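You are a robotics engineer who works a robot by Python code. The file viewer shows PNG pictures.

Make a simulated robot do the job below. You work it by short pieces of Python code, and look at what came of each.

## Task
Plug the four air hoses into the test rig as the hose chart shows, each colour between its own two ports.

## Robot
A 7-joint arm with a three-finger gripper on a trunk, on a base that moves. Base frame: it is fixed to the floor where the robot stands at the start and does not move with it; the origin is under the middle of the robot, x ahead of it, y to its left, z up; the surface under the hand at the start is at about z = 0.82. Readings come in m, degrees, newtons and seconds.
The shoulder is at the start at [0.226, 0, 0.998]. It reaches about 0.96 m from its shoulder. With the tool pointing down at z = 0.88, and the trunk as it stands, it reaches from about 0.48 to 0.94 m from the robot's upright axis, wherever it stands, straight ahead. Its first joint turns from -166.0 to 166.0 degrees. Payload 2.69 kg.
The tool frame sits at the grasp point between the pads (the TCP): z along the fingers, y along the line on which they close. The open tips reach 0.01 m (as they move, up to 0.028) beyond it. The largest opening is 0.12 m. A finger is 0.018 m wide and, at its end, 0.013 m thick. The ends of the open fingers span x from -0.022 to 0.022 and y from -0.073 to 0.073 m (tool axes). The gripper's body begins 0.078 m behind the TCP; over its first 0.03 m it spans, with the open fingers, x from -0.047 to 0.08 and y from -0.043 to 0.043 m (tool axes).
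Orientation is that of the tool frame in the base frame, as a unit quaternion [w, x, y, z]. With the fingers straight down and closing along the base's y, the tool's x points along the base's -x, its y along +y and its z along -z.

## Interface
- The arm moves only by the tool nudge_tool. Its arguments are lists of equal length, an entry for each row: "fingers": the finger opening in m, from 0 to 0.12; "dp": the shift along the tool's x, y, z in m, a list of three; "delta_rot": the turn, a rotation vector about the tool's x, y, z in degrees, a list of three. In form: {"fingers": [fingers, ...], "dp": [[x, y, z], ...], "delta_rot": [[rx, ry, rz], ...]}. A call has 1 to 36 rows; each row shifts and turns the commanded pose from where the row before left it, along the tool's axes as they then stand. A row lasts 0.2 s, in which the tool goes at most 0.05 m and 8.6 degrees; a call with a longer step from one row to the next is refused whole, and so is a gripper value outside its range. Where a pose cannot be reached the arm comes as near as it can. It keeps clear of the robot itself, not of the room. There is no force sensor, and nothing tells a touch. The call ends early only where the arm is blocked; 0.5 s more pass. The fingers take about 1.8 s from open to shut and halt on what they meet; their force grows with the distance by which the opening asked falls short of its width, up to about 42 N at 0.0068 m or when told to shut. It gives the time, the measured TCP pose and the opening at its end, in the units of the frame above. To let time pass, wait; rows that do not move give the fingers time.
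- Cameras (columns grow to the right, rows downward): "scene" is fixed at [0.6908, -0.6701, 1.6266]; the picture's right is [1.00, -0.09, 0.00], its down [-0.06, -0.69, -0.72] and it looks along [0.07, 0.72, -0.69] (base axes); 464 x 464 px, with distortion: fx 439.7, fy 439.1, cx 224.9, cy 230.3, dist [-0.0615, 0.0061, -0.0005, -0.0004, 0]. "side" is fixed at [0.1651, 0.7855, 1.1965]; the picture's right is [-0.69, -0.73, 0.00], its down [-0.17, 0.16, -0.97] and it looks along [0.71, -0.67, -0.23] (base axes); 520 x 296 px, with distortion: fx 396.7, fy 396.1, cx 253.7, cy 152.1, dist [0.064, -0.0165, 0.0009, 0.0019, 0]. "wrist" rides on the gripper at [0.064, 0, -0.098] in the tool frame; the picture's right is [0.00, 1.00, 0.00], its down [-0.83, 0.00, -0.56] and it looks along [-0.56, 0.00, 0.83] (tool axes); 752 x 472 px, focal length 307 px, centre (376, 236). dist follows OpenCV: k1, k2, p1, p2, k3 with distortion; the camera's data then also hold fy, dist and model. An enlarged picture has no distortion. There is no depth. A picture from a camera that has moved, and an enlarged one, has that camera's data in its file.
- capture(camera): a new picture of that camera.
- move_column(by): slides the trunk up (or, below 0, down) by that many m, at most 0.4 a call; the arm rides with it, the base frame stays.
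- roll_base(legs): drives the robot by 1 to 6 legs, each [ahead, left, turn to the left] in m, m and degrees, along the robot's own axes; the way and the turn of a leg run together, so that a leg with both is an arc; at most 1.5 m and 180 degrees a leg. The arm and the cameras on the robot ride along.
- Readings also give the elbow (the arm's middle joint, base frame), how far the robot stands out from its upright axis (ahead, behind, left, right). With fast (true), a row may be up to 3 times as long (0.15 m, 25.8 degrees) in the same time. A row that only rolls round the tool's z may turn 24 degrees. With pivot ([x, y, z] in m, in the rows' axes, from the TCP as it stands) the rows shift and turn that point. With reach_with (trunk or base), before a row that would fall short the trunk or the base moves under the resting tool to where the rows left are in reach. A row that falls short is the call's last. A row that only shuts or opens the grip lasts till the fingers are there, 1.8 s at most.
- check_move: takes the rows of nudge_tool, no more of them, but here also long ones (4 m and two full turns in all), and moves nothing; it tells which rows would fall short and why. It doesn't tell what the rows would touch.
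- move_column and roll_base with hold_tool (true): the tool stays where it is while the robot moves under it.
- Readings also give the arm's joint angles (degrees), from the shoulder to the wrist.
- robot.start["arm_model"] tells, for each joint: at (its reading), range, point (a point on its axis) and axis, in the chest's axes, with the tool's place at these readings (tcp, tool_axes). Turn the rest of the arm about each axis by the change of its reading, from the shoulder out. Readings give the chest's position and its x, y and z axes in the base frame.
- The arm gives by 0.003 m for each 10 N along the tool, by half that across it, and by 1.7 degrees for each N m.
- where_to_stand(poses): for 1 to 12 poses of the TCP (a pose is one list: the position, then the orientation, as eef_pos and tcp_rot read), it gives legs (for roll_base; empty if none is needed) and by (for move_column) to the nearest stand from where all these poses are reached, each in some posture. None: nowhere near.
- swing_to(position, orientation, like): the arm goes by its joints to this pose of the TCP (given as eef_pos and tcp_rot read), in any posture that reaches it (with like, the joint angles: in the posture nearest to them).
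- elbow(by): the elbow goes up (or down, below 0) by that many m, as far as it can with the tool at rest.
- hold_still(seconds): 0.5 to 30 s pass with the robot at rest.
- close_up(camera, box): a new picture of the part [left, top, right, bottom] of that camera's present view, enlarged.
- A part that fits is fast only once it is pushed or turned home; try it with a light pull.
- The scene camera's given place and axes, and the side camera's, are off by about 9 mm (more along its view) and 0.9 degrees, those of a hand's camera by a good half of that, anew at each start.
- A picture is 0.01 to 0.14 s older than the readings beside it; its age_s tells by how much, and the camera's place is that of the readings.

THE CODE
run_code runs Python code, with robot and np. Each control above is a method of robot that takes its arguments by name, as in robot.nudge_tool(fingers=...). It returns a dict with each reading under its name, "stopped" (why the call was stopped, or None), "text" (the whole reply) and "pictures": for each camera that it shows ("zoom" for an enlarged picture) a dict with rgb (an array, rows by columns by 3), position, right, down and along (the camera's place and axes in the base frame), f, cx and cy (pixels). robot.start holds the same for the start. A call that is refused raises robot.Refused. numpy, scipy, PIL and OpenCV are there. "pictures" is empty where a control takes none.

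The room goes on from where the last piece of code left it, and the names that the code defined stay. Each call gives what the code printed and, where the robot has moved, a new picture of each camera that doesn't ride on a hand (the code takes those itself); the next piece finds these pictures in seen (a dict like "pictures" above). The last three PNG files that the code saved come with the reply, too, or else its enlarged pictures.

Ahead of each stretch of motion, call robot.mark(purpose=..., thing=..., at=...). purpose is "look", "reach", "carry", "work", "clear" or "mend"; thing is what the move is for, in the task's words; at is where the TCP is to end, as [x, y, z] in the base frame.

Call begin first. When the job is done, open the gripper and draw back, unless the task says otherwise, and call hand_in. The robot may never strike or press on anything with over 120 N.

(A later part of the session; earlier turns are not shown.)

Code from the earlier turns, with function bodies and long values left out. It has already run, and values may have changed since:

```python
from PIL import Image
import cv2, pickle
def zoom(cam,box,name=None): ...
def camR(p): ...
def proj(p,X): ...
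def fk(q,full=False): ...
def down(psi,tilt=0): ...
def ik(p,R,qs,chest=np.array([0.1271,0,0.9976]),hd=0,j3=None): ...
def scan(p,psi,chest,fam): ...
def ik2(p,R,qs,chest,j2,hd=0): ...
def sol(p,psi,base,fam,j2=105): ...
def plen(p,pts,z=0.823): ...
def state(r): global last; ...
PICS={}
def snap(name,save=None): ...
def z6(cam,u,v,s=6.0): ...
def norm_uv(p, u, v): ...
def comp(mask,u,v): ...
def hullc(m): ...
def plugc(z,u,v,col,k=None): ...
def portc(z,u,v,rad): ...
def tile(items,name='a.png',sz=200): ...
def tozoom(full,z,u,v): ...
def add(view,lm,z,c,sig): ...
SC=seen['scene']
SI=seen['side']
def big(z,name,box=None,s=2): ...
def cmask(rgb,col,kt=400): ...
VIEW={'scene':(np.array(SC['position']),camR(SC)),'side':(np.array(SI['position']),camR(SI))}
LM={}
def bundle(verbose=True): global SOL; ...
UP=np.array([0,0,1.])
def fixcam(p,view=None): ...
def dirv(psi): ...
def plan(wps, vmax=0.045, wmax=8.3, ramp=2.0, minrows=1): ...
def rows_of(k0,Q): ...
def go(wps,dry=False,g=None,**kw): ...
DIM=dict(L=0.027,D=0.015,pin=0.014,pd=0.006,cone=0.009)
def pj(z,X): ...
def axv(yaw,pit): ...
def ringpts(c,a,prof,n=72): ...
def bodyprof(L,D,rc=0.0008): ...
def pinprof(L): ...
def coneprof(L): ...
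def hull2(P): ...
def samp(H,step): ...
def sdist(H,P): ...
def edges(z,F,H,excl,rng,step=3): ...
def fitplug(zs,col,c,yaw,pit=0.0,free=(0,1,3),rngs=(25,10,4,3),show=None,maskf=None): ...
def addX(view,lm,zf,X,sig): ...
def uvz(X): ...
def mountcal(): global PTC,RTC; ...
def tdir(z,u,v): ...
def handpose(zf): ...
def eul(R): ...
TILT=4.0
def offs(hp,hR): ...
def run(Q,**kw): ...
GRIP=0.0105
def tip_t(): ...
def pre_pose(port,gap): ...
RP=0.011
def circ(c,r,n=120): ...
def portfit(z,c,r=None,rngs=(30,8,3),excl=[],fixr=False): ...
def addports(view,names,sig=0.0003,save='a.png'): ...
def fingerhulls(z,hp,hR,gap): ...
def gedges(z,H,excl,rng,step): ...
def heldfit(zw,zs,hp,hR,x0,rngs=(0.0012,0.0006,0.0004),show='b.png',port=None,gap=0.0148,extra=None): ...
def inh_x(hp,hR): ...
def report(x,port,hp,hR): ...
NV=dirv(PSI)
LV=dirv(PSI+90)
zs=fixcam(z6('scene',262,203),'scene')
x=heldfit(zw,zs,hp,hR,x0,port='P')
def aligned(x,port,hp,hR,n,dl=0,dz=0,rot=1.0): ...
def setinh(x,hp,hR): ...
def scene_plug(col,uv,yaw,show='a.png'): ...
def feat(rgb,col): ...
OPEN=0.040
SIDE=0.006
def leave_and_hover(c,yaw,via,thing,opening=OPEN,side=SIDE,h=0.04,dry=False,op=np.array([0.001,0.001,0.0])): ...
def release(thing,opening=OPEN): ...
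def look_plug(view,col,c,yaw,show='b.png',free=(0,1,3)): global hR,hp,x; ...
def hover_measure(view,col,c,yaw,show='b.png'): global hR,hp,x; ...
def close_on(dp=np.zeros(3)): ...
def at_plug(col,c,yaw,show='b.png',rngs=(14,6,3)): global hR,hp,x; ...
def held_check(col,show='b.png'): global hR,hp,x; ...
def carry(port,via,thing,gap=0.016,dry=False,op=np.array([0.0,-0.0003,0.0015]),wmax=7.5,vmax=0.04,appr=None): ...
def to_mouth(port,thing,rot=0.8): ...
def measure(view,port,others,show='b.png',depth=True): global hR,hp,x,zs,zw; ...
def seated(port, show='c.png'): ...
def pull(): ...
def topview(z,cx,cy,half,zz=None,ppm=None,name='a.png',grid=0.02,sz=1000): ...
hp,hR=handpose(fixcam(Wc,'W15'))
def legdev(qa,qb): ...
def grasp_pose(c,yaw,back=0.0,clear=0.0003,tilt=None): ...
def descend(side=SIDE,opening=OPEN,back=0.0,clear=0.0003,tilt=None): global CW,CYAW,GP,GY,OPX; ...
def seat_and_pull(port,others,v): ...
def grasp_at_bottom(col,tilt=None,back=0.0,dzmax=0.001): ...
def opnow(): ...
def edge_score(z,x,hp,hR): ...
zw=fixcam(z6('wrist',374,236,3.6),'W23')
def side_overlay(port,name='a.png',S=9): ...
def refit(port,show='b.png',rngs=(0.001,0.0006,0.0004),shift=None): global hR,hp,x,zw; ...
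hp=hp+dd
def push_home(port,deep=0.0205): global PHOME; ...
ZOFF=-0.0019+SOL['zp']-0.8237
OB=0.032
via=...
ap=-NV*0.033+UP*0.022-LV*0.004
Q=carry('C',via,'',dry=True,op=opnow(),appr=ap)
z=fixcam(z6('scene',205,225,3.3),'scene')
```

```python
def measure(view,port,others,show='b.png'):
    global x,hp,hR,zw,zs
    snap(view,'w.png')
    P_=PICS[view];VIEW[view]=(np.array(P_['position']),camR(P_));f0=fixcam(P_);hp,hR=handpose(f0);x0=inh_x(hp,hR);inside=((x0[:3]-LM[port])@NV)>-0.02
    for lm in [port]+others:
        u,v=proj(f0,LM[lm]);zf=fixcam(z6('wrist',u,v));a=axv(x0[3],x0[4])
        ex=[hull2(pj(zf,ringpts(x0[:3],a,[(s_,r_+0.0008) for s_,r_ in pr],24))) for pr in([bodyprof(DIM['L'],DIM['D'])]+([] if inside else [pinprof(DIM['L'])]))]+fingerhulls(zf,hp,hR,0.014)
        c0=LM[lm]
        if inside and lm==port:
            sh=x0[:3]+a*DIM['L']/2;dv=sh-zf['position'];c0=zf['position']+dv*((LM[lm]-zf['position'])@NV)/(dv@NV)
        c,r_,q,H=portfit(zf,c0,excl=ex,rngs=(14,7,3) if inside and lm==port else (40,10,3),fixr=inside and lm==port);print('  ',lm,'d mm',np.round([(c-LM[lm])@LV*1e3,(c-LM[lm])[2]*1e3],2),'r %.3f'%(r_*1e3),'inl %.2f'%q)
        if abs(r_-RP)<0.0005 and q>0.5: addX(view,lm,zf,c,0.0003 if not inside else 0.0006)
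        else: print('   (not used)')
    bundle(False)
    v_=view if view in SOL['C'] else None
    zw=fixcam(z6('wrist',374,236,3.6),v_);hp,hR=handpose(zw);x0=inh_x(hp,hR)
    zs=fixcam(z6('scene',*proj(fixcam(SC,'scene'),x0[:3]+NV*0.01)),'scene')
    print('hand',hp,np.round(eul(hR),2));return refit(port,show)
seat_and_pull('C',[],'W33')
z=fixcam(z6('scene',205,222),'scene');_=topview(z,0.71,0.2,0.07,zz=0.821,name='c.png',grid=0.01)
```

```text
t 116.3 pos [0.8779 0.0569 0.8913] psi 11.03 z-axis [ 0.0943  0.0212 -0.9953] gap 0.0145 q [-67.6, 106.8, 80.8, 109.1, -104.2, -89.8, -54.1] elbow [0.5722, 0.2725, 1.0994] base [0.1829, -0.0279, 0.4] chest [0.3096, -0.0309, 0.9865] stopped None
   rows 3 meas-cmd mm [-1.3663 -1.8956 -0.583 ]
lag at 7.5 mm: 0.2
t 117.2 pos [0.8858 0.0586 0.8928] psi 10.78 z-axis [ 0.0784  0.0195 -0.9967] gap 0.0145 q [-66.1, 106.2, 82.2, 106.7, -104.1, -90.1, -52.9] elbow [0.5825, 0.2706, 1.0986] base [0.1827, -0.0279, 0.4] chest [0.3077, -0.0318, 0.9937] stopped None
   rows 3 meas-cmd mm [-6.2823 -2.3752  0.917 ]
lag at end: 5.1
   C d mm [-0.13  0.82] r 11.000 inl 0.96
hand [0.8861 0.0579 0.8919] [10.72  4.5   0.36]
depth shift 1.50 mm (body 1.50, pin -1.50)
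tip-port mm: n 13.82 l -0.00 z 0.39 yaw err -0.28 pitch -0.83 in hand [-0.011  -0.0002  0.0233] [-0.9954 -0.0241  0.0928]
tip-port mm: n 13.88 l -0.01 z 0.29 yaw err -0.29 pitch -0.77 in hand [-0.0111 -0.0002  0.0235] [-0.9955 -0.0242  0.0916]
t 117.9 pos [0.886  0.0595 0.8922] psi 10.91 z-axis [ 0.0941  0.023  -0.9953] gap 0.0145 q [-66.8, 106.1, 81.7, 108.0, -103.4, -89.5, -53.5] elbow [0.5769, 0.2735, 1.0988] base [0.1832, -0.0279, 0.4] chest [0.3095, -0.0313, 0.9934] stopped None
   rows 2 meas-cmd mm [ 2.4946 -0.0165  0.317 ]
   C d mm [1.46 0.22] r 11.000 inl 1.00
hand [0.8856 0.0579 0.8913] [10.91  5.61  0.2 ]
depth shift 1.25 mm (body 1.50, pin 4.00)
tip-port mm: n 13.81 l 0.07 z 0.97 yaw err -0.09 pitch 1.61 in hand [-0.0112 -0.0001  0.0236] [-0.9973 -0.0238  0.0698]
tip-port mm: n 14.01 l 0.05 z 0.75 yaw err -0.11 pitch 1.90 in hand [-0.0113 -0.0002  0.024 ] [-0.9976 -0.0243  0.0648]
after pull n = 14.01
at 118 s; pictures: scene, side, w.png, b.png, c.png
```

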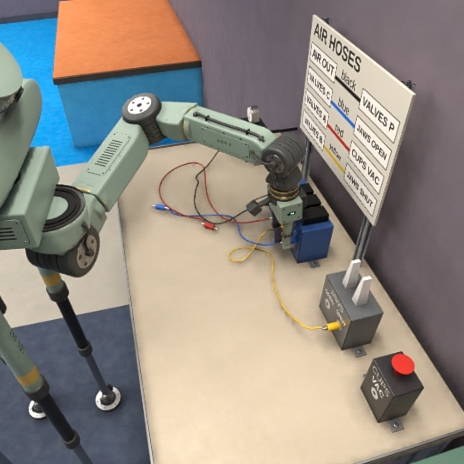

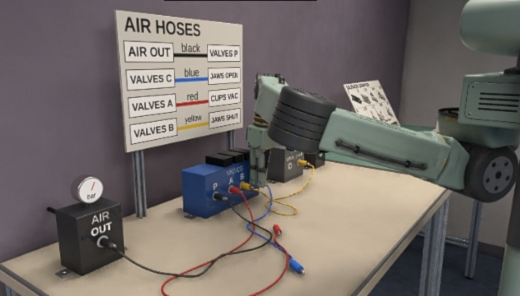

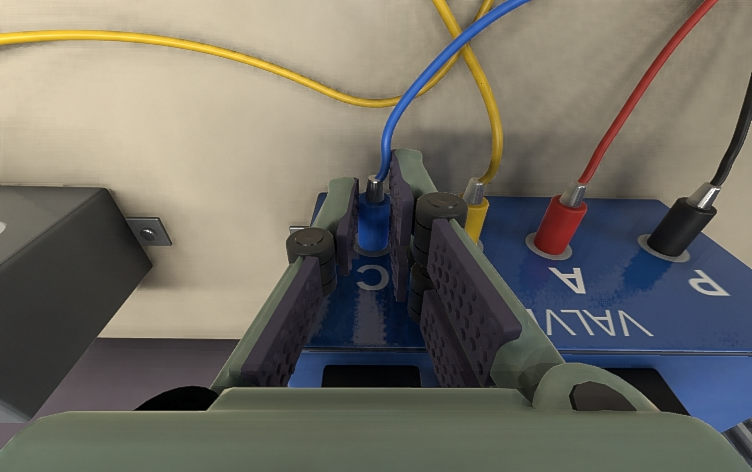

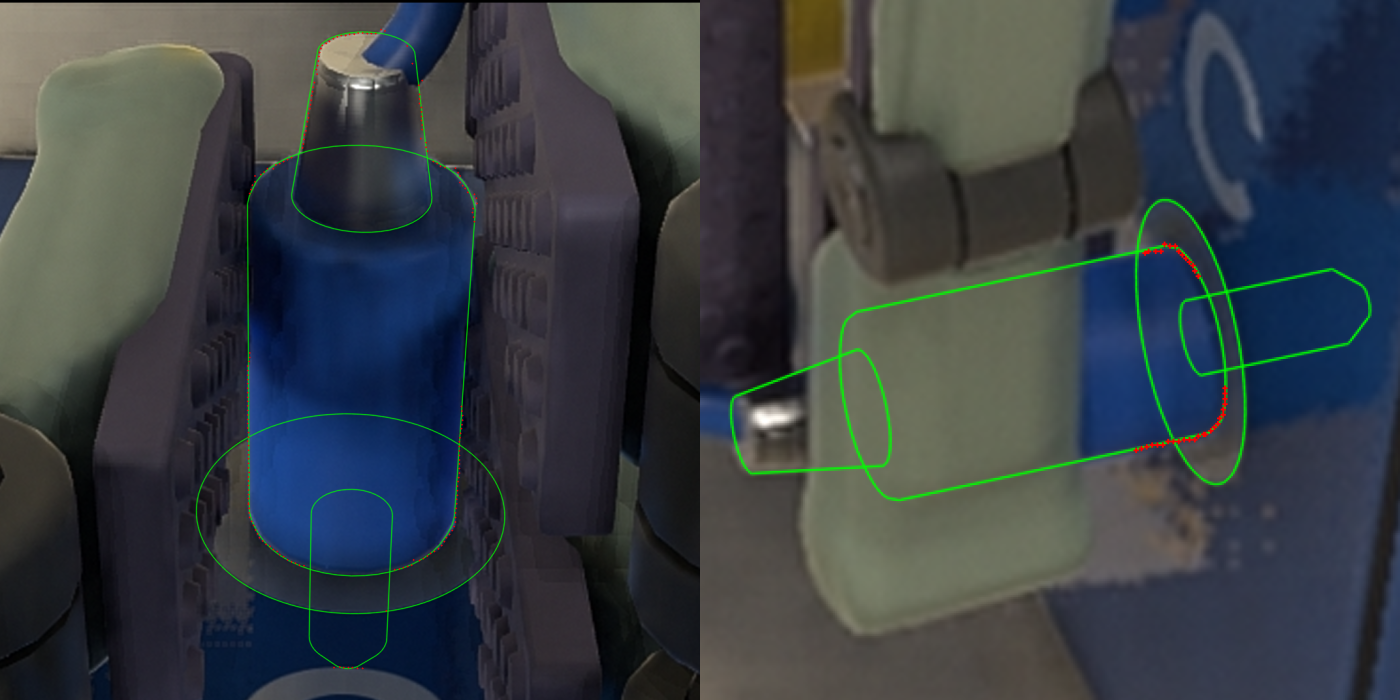

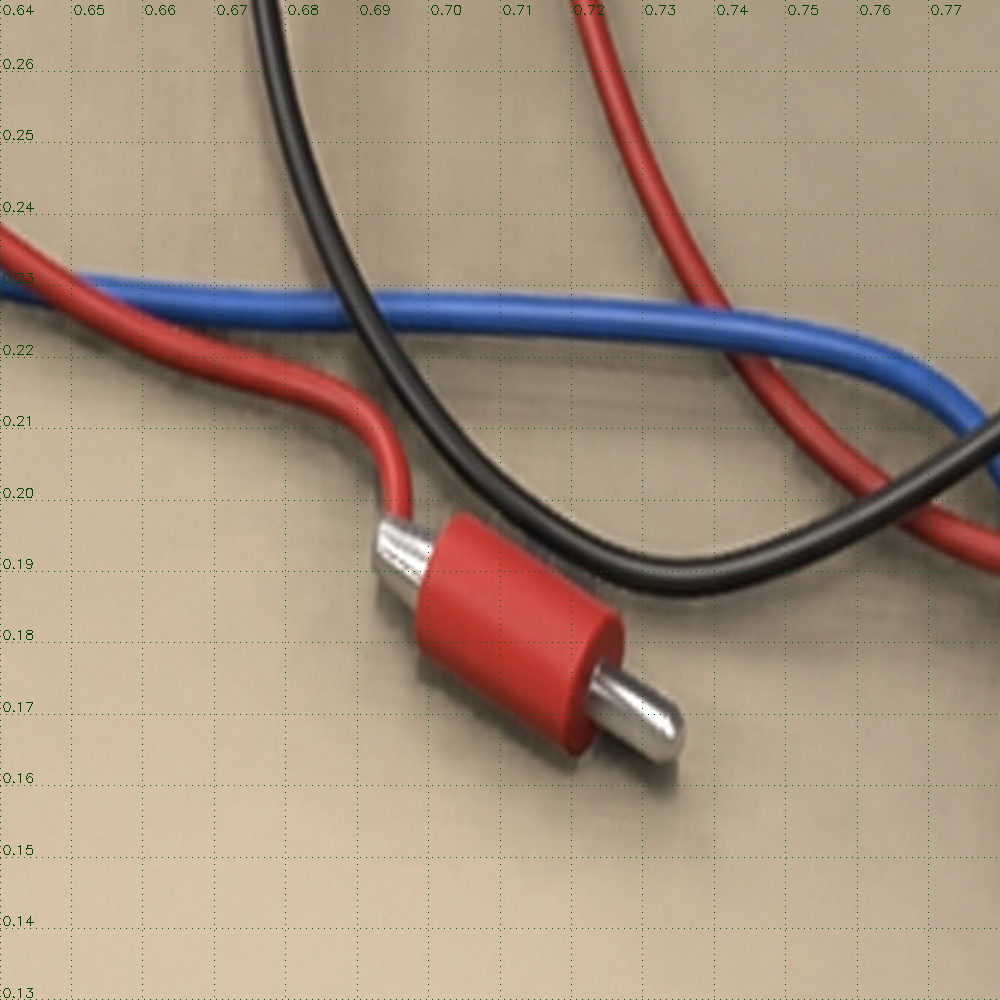

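```python
print({k:np.round(v,4) for k,v in LM.items()})
sc=robot.capture(camera='scene')['pictures']['scene'];big(sc,'a.png',s=2)
z=fixcam(zoom('scene',[120,130,330,340]),'scene');topview(z,0.72,0.12,0.24,zz=0.822,name='b.png',grid=0.04);
si=robot.capture(camera='side')['pictures']['side'];big(si,'c.png',s=2)
```

```text
{'A': array([0.8973, 0.1514, 0.8677]), 'AIR': array([0.8357, 0.5114, 0.8675]), 'B': array([0.9047, 0.1071, 0.8678]), 'C': array([0.9123, 0.0626, 0.8677]), 'OPEN': array([ 0.9456, -0.1314,  0.8677]), 'P': array([0.8873, 0.2105, 0.8677]), 'SHUT': array([ 0.9549, -0.1866,  0.8678]), 'VAC': array([ 0.9806, -0.3367,  0.8678]), 'b1': array([0.5641, 0.2292, 0.8255]), 'b2': array([0.5842, 0.2653, 0.8255]), 'k1': array([ 0.6872, -0.1846,  0.8255]), 'k2': array([ 0.6609, -0.2148,  0.8255]), 'r1': array([0.6529, 0.1126, 0.8256]), 'r2': array([0.6914, 0.1164, 0.8255]), 'y1': array([ 0.7886, -0.0702,  0.8255]), 'y2': array([ 0.8277, -0.0761,  0.8255])}
at 118 s; pictures: a.png, b.png, c.png
```

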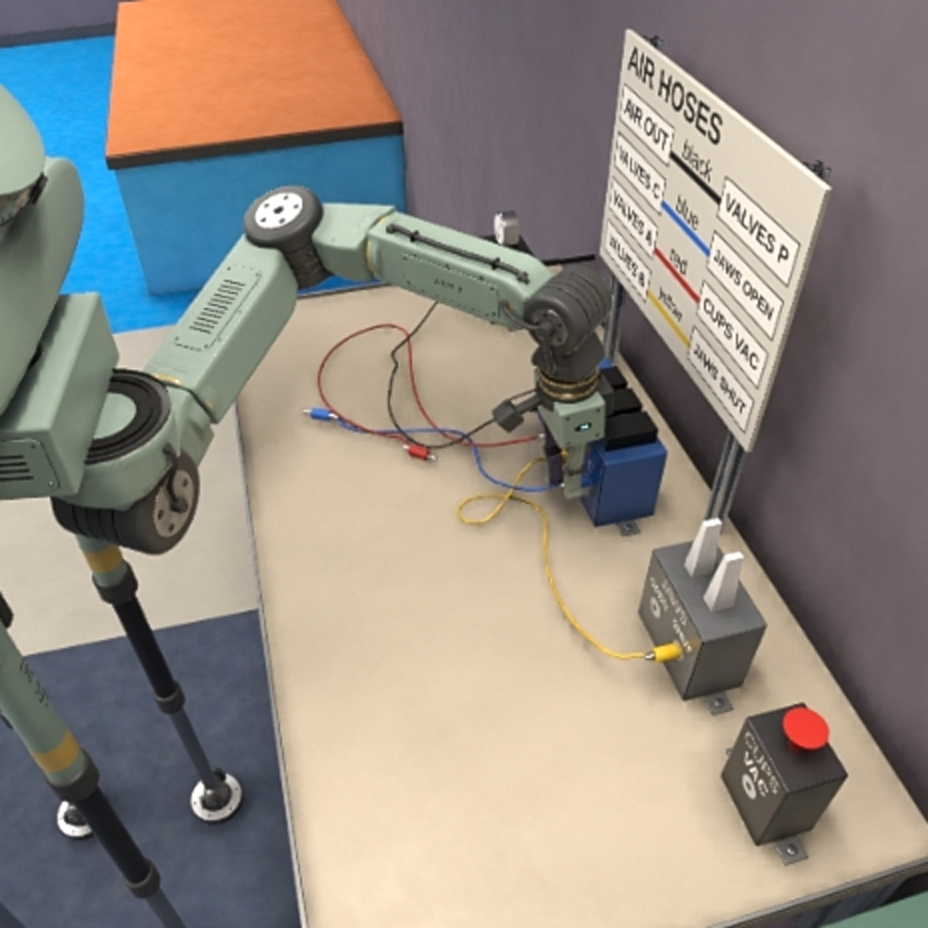

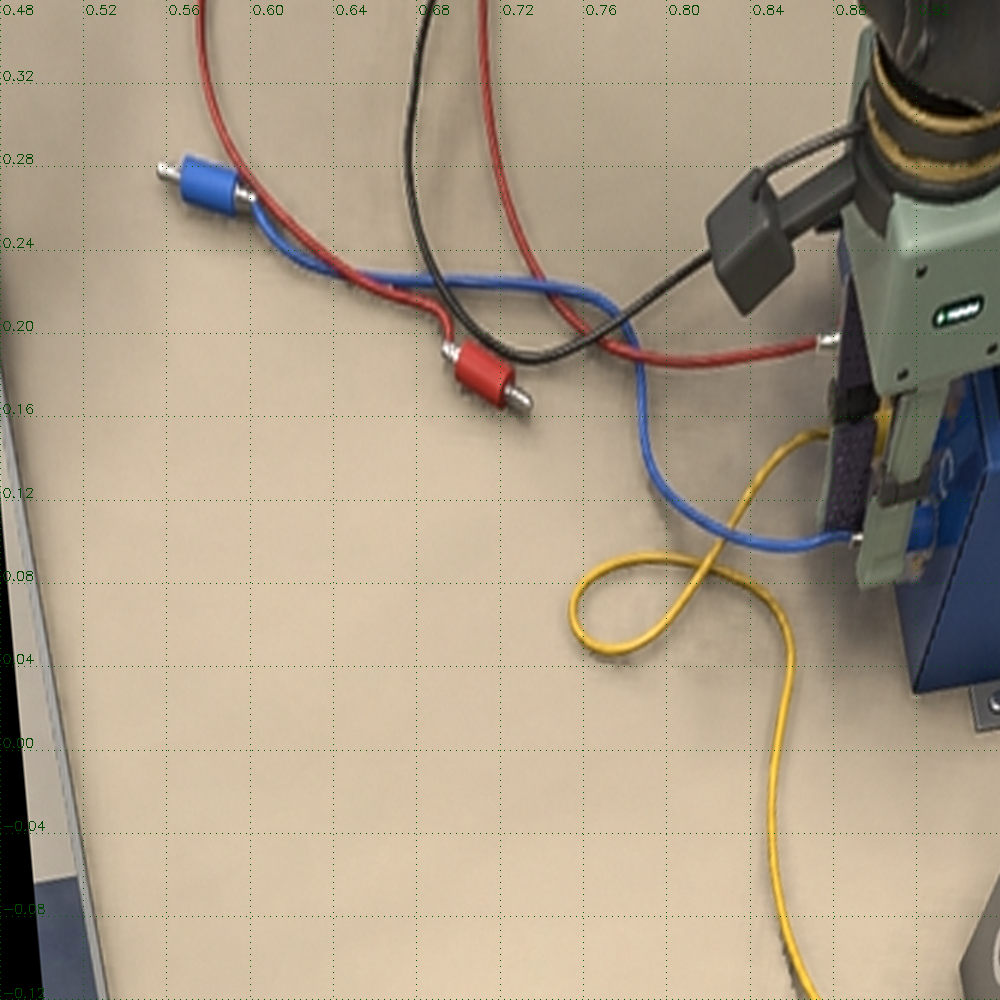

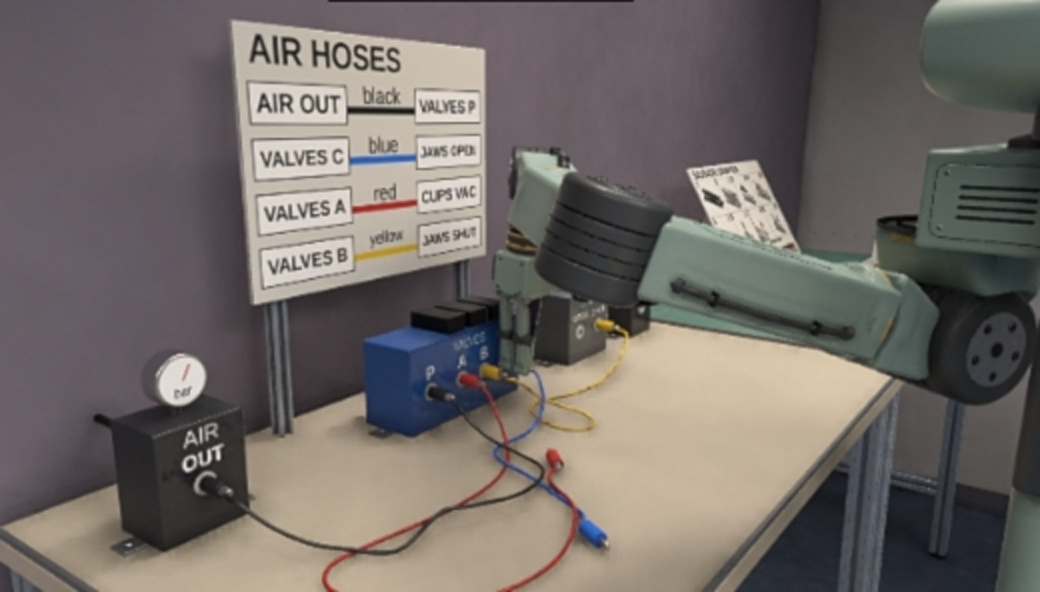

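```python
COL='r'
c,yaw=scene_plug('r',(210,226),-35,show='a.png')
zs_=fixcam(z6('scene',210,222),'scene');topview(zs_,0.715,0.19,0.06,zz=0.8225,name='b.png',grid=0.01)
zi=fixcam(z6('side',*proj(fixcam(SI,'side'),c)),'side');big(zi,'c.png',s=2)
print(DIM,TILT,SIDE,OPEN,GRIP,ZOFF,SOL['zp'])
```

```text
r [0.7127 0.1764 0.8255] -33.795872563869814
{'L': 0.0261, 'D': 0.01465, 'pin': 0.0137, 'pd': 0.0058, 'cone': 0.01} 4.0 0.006 0.04 0.0105 3.6915525194469723e-06 0.8254898530272131
at 118 s; pictures: a.png, b.png, c.png
```

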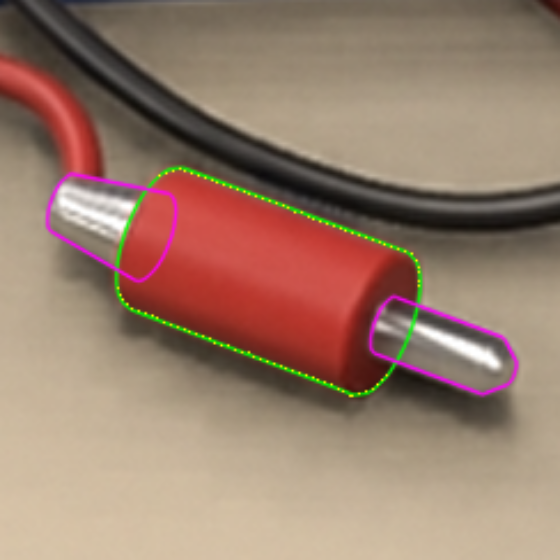

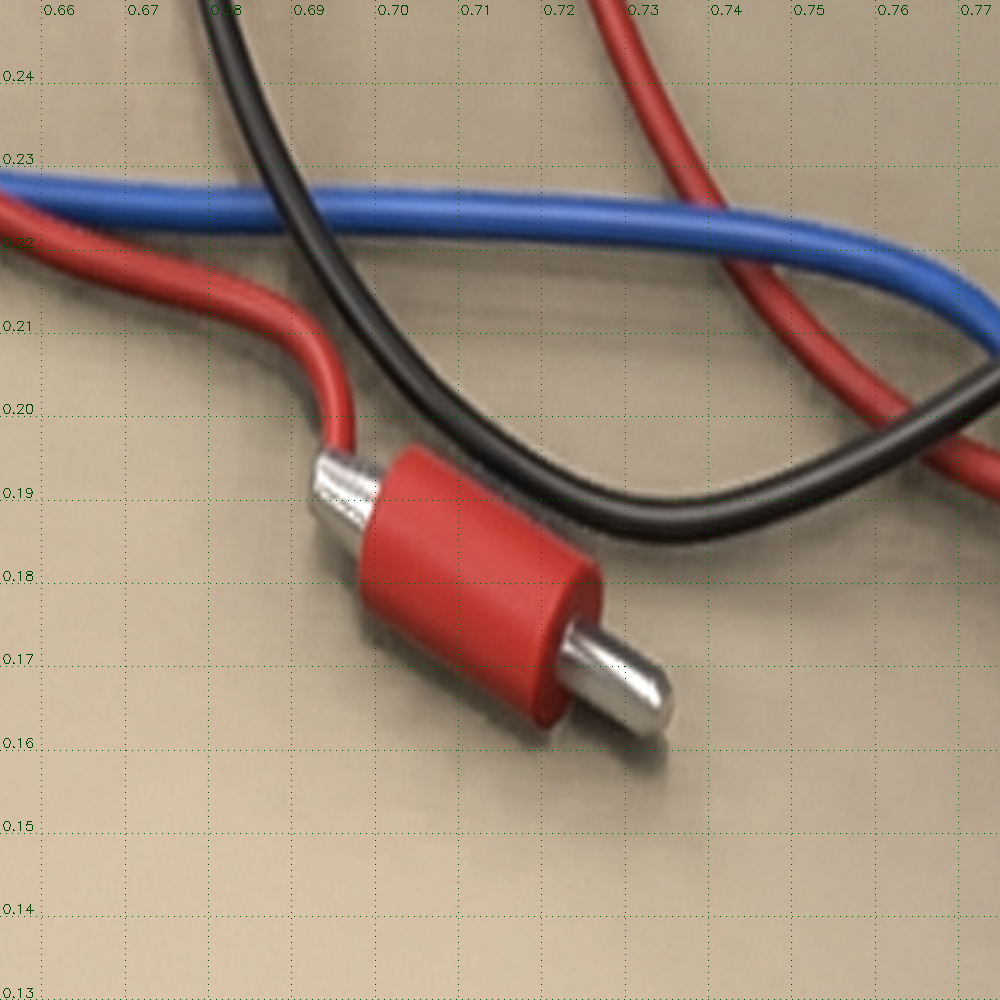

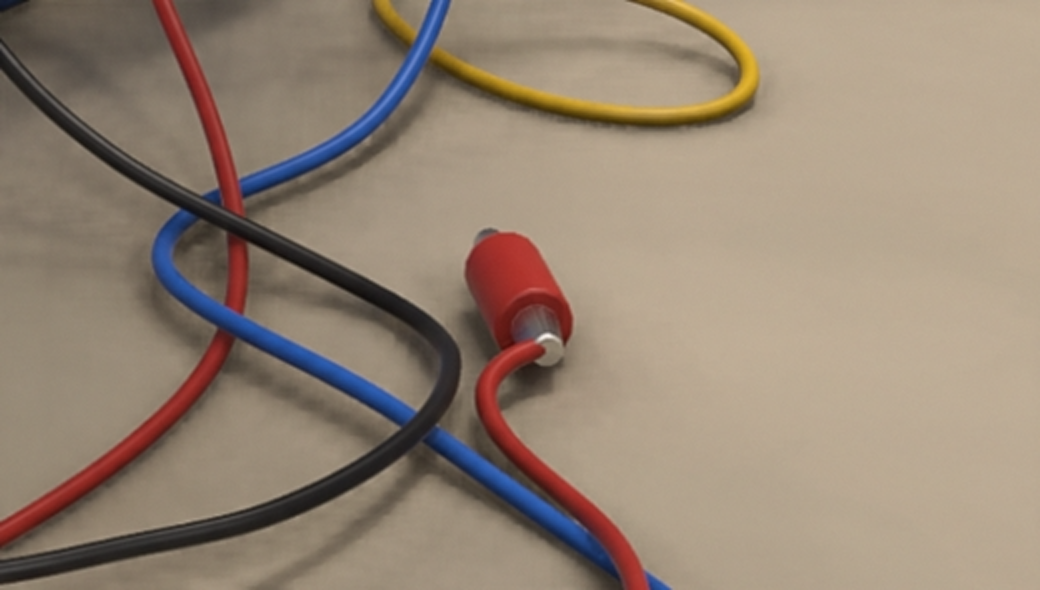

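```python
via=[(np.array([0.775,0.135,0.925]),-24,0.03)]
Q=leave_and_hover(c,yaw,via,'red hose, second plug',opening=0.03,side=0.0015,h=0.035,dry=True,op=np.array([0,0,-ZOFF+0.001]))
print(np.round(Q,3))
release('blue hose, plug in VALVES C',opening=0.03)
leave_and_hover(c,yaw,via,'red hose, second plug',opening=0.03,side=0.0015,h=0.035,op=np.array([0,0,-ZOFF+0.001]))
hover_measure('W34','r',c,yaw)
seated('C');
```

```text
10 rows every row is in reach
[[  0.882   0.059   0.902  10.918   0.03    5.566]
 [  0.871   0.057   0.93   10.197   0.03    5.566]
 [  0.849   0.053   0.951   2.836   0.03    5.566]
 [  0.829   0.06    0.95   -4.658   0.03    5.566]
 [  0.811   0.083   0.943 -12.151   0.03    5.566]
 [  0.792   0.115   0.933 -19.574   0.03    5.566]
 [  0.765   0.143   0.92  -25.905   0.03    5.507]
 [  0.735   0.165   0.904 -30.548   0.03    4.875]
 [  0.712   0.179   0.89  -33.103   0.03    4.22 ]
 [  0.704   0.184   0.885 -33.796   0.03    4.   ]]
t 118.7 pos [0.8842 0.0594 0.8914] psi 10.91 z-axis [ 0.0963  0.0212 -0.9951] gap 0.0297 q [-67.0, 106.1, 81.6, 108.2, -103.4, -89.4, -53.6] elbow [0.5747, 0.2739, 1.1005] base [0.1829, -0.0279, 0.4] chest [0.309, -0.0313, 0.9935] stopped None
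   rows 1 meas-cmd mm [ 0.6946 -0.1165 -0.483 ]
t 121.2 pos [0.7031 0.1845 0.8849] psi -33.75 z-axis [ 0.0625 -0.0419 -0.9972] gap 0.0297 q [-102.6, 94.6, 71.1, 127.7, -106.0, -97.6, 6.2] elbow [0.3628, 0.3257, 1.035] base [0.1829, -0.0279, 0.4] chest [0.3087, -0.0303, 0.9953] stopped None
   rows 10 meas-cmd mm [-1.3846  0.792  -0.4502]
z est [0.8849 0.8846 0.8858] size says dz 2.4 spread [0. 0.]
plug [0.7116 0.1774 0.8255] yaw -33.51 vs expected [-1.0516  0.9338  0.    ] in tool [-0.0071 -0.0018  0.0603] hand [0.7031 0.1853 0.8851] [-33.72   4.23  -0.06]
at 121 s; pictures: scene, side, w.png, b.png, c.png
```

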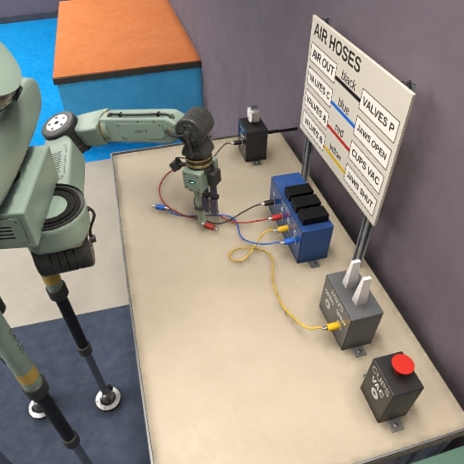

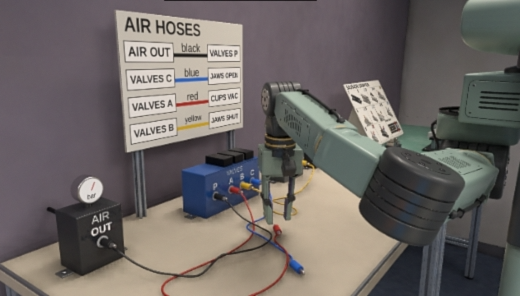

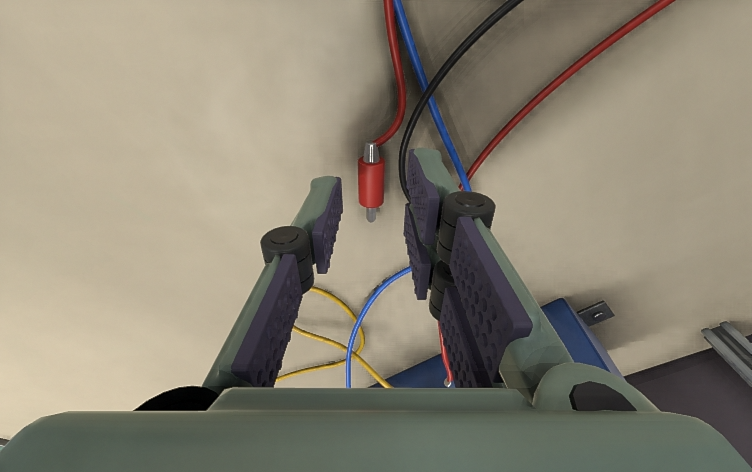

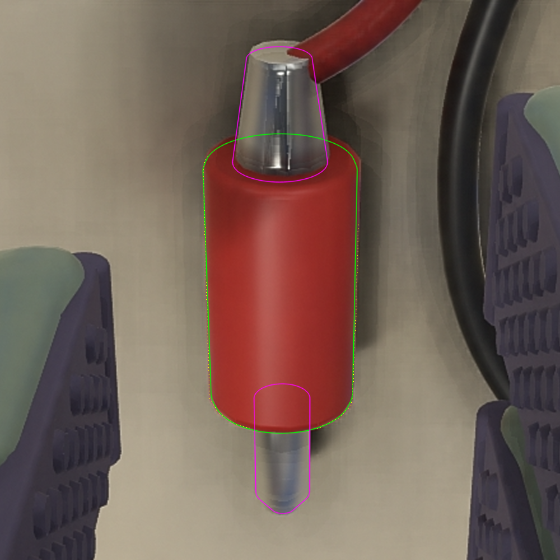

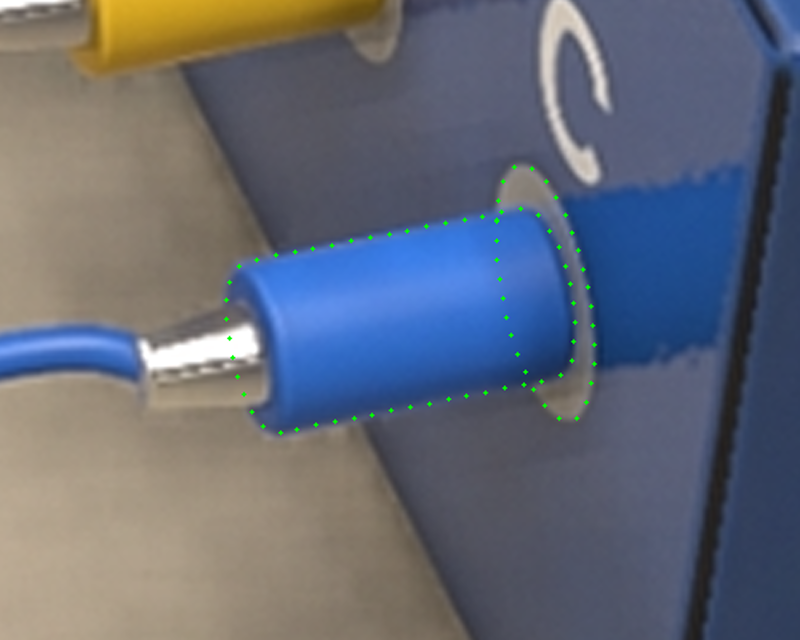

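```python
descend(side=0.0005,opening=0.023,back=0.0015,clear=0.003,tilt=0.5)
at_plug('r',CW,CYAW)
zi=fixcam(z6('side',*proj(fixcam(SI,'side'),CW+UP*0.01)),'side');big(zi,'c.png',s=2)
```

```text
wanted in tool [-0.0105  0.      0.0249]
t 122.3 pos [0.7024 0.1814 0.8512] psi -33.72 z-axis [ 0.0071 -0.0042 -1.    ] gap 0.0225 q [-100.8, 94.4, 76.7, 129.0, -101.8, -96.9, 4.2] elbow [0.3723, 0.3275, 1.0324] base [0.1829, -0.0279, 0.4] chest [0.308, -0.0316, 0.9971] stopped None
   rows 4 meas-cmd mm [-1.9653 -0.6891  0.6602]
spread [3.51 2.22 2.85] in tool [-0.0043 -0.0005  0.0116] yaw rel 0.84 hand [0.7035 0.1822 0.8511] [-33.75   0.5    0.05]
at 122 s; pictures: scene, side, a.png, b.png, c.png
```

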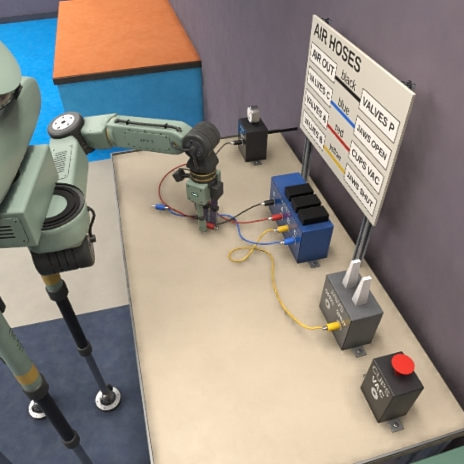

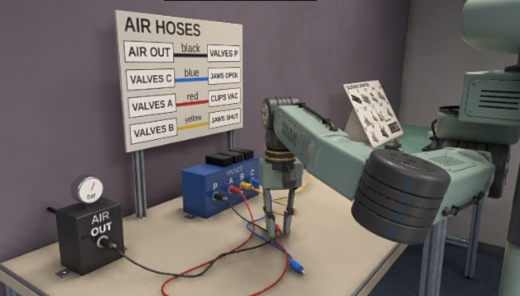

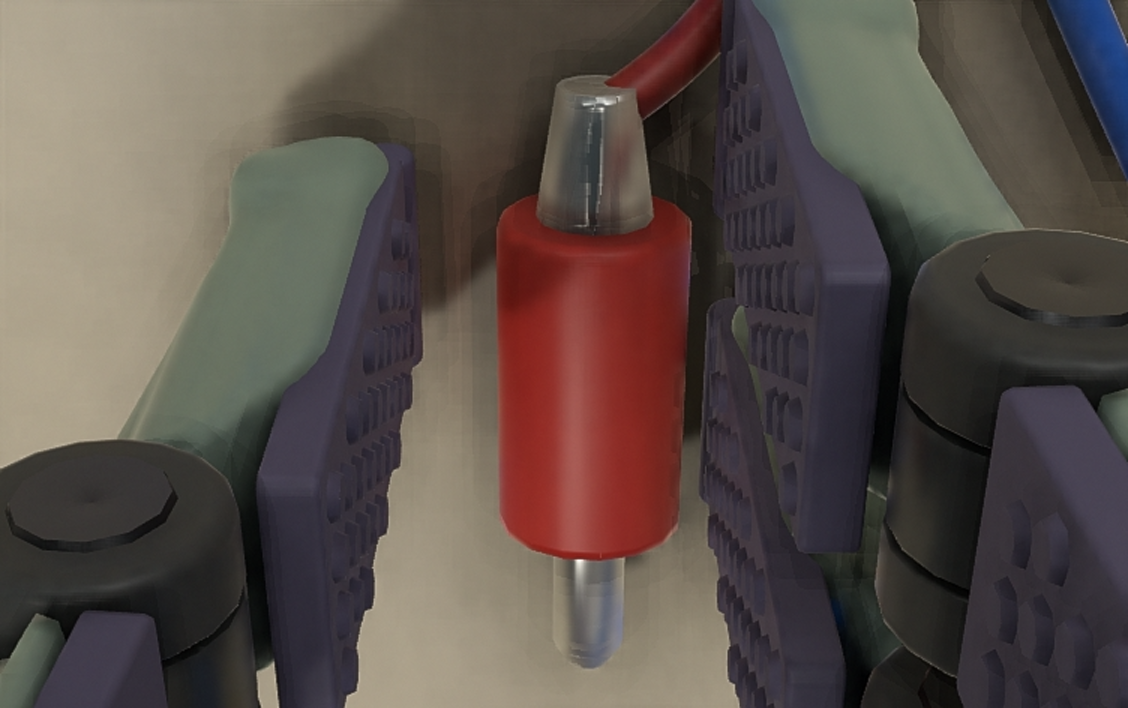

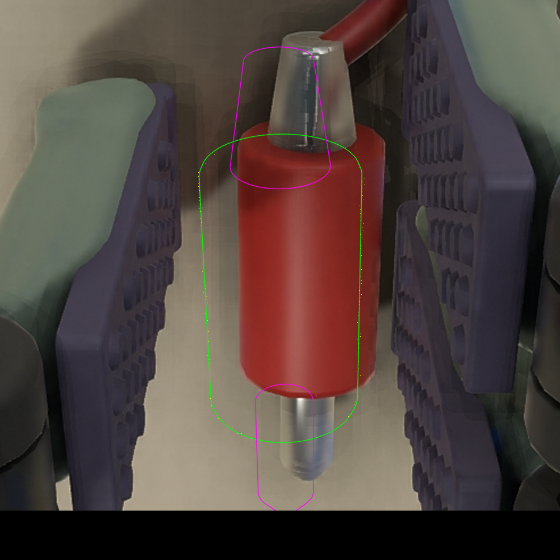

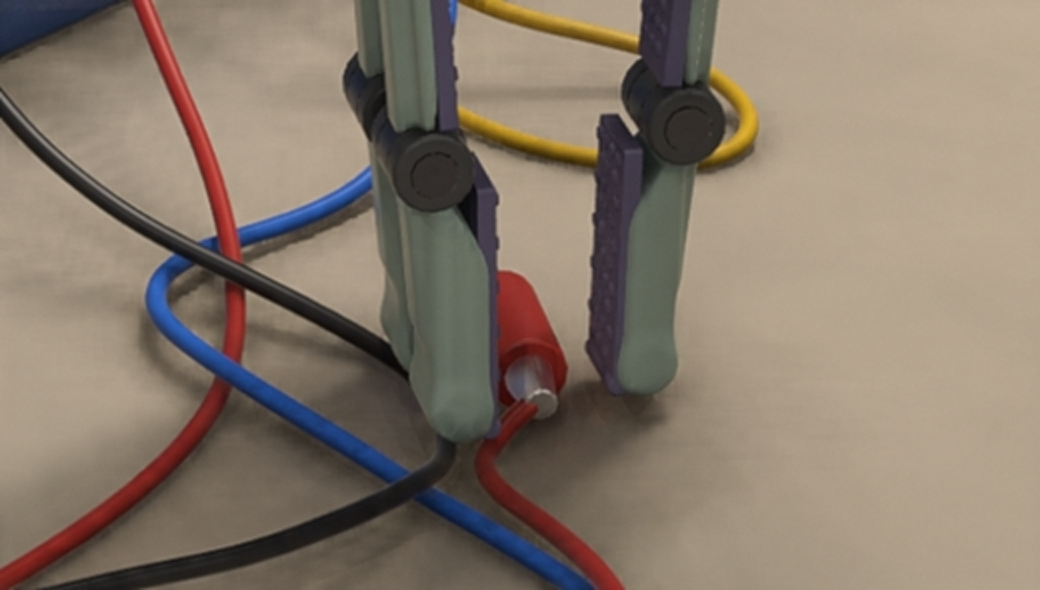

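```python
zf=fixcam(z6('wrist',374,212,4));hp,hR=handpose(zf)
out=[]
for dx in (-0.008,-0.0095,-0.011):
  for dz in (0.024,0.0255):
    xx,e=fitplug([zf],'r',hp+hR@np.array([dx,0.002,dz]),CYAW,free=(0,1,2,3),rngs=(14,8,3));out.append(np.r_[hR.T@(xx[:3]-hp),xx[3]])
out=np.array(out);print(np.round(out[:,:3]*1e3,1),np.degrees(out[:,3]));xm=np.median(out,0)
x,e=fitplug([zf],'r',hp+hR@xm[:3],np.degrees(xm[3]),free=(0,1,2,3),rngs=(4,3),show='b.png');print(hR.T@(x[:3]-hp),x[:3],np.degrees(x[3]),eul(hR))
```

```text
[[-7.6  2.2 23.3]
 [-7.6  2.2 23.3]
 [-7.6  2.2 23.3]
 [-7.6  2.2 23.4]
 [-7.6  2.2 23.3]
 [-7.6  2.2 23.3]] [-33.9778 -33.9804 -34.0002 -33.994  -33.992  -34.002 ]
[-0.0076  0.0022  0.0234] [0.7112 0.1796 0.8278] -33.98930444883538 (np.float64(-33.754329649278844), np.float64(0.5012510549480225), np.float64(0.05408078918474354))
at 122 s; pictures: b.png
```

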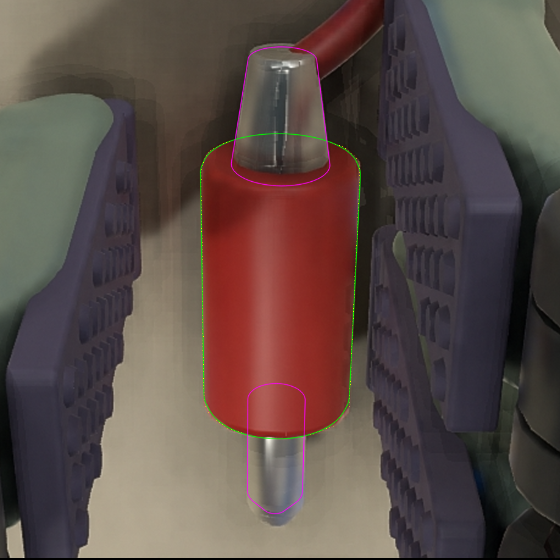

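```python
dp=hR@np.array([0.0028,0.0003,0.0]);dp[2]=-0.0010
close_on(dp);held_check('r')
zi=fixcam(z6('side',*proj(fixcam(SI,'side'),CW+UP*0.01)),'side');big(zi,'c.png',s=2)
```

```text
t 122.8 pos [0.7036 0.1837 0.8504] psi -33.72 z-axis [ 0.0126  0.0003 -0.9999] gap 0.0152 q [-101.1, 94.3, 76.7, 129.3, -101.5, -96.9, 4.4] elbow [0.3748, 0.3271, 1.0341] base [0.183, -0.0279, 0.4] chest [0.3082, -0.0315, 0.9971] stopped None
   rows 2 meas-cmd mm [1.6725 0.2223 0.8602]
[[-7.6, 0.0, 22.5], [-7.6, 0.0, 22.5], [-7.6, 0.0, 22.5], [-7.6, 0.0, 22.5], [-12.0, 0.1, 22.6]]
{'c': array([-0.0076,  0.    ,  0.0225]), 'a': array([-0.9999,  0.0094,  0.0097])} hand [0.7027 0.1829 0.8509] [-33.76   0.55   0.4 ]
at 123 s; pictures: scene, side, a.png, b.png, c.png
```

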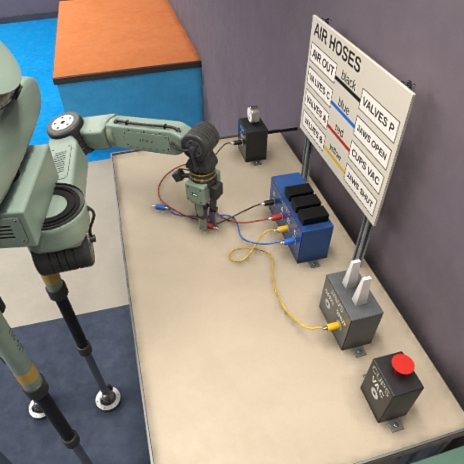

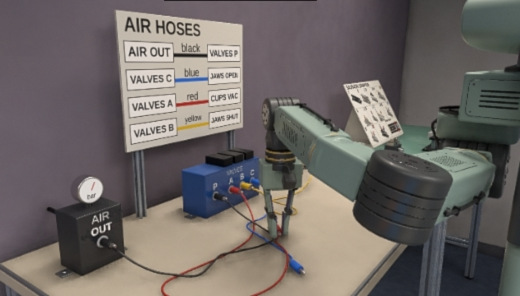

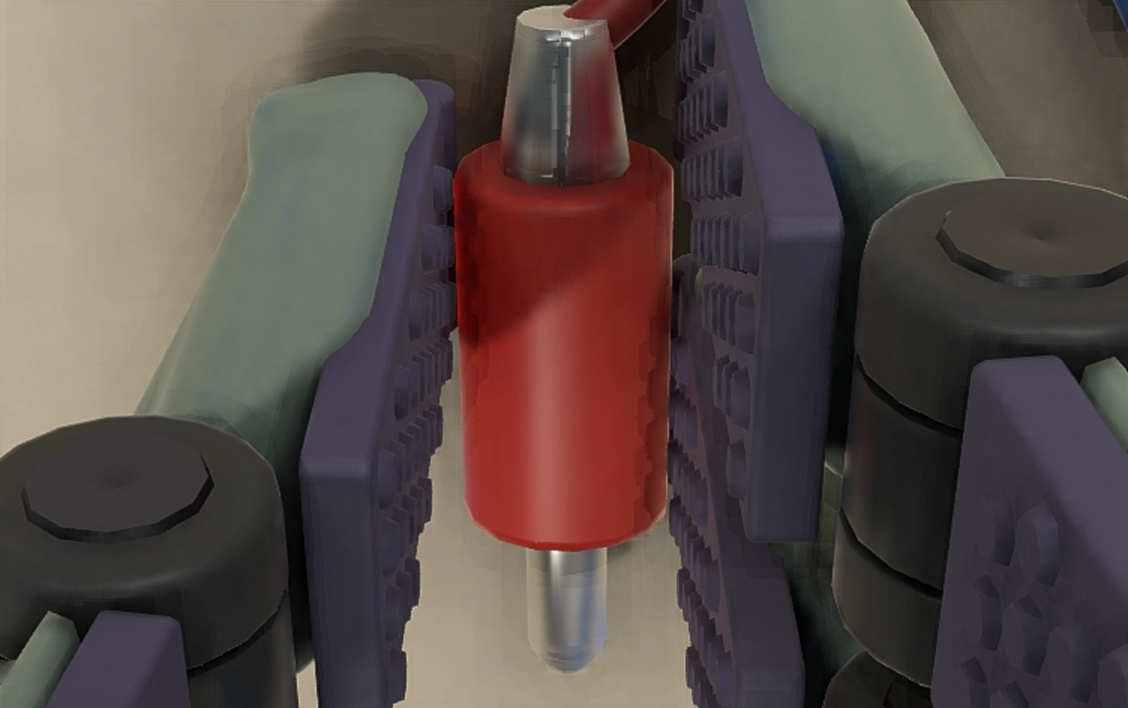

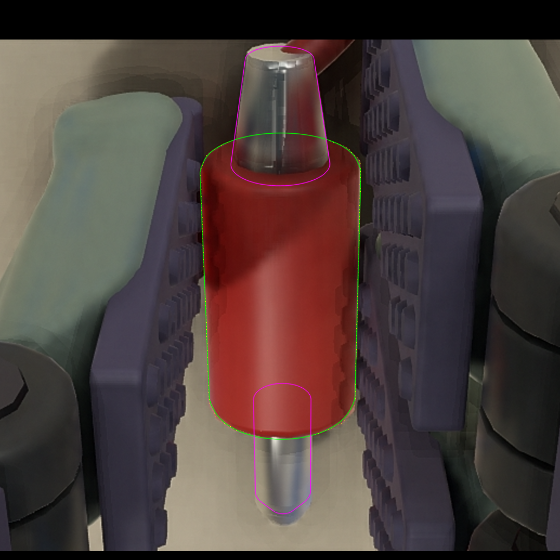

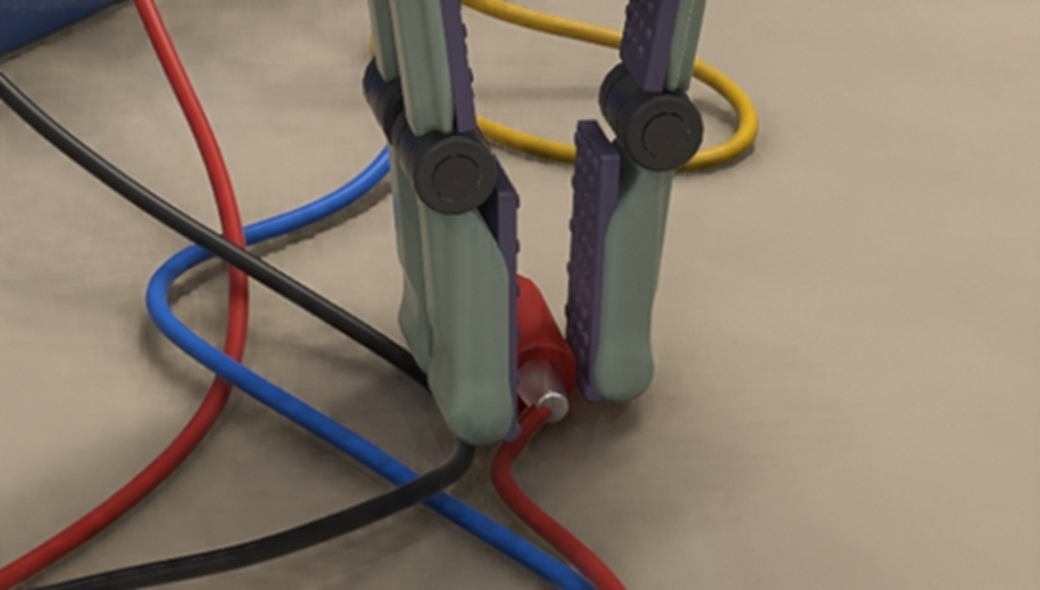

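```python
zs=fixcam(z6('scene',*proj(fixcam(SC,'scene'),x[:3]+UP*0.01)),'scene')
S=5;m=np.int32(pj(zs,x[:3]+UP*0.012)[0]);crop=zs['rgb'][m[1]-90:m[1]+90,m[0]-100:m[0]+100]
im=cv2.resize(crop,None,fx=S,fy=S,interpolation=cv2.INTER_CUBIC);Image.fromarray(im).save('a.png');im=im.copy()
a=axv(x[3],x[4])
for H,col_ in [(hull2(pj(zs,ringpts(x[:3],a,pr))),(0,255,0)) for pr in(bodyprof(DIM['L'],DIM['D']),pinprof(DIM['L']))]+[(H,(0,0,255)) for H in fingerhulls(zs,hp,hR,0.0146)]:
    for p in samp(H,2)[0]: cv2.circle(im,(int((p[0]-m[0]+100)*S),int((p[1]-m[1]+90)*S)),1,col_,-1)
Image.fromarray(im).save('b.png')
```

```text
at 123 s; pictures: a.png, b.png
```

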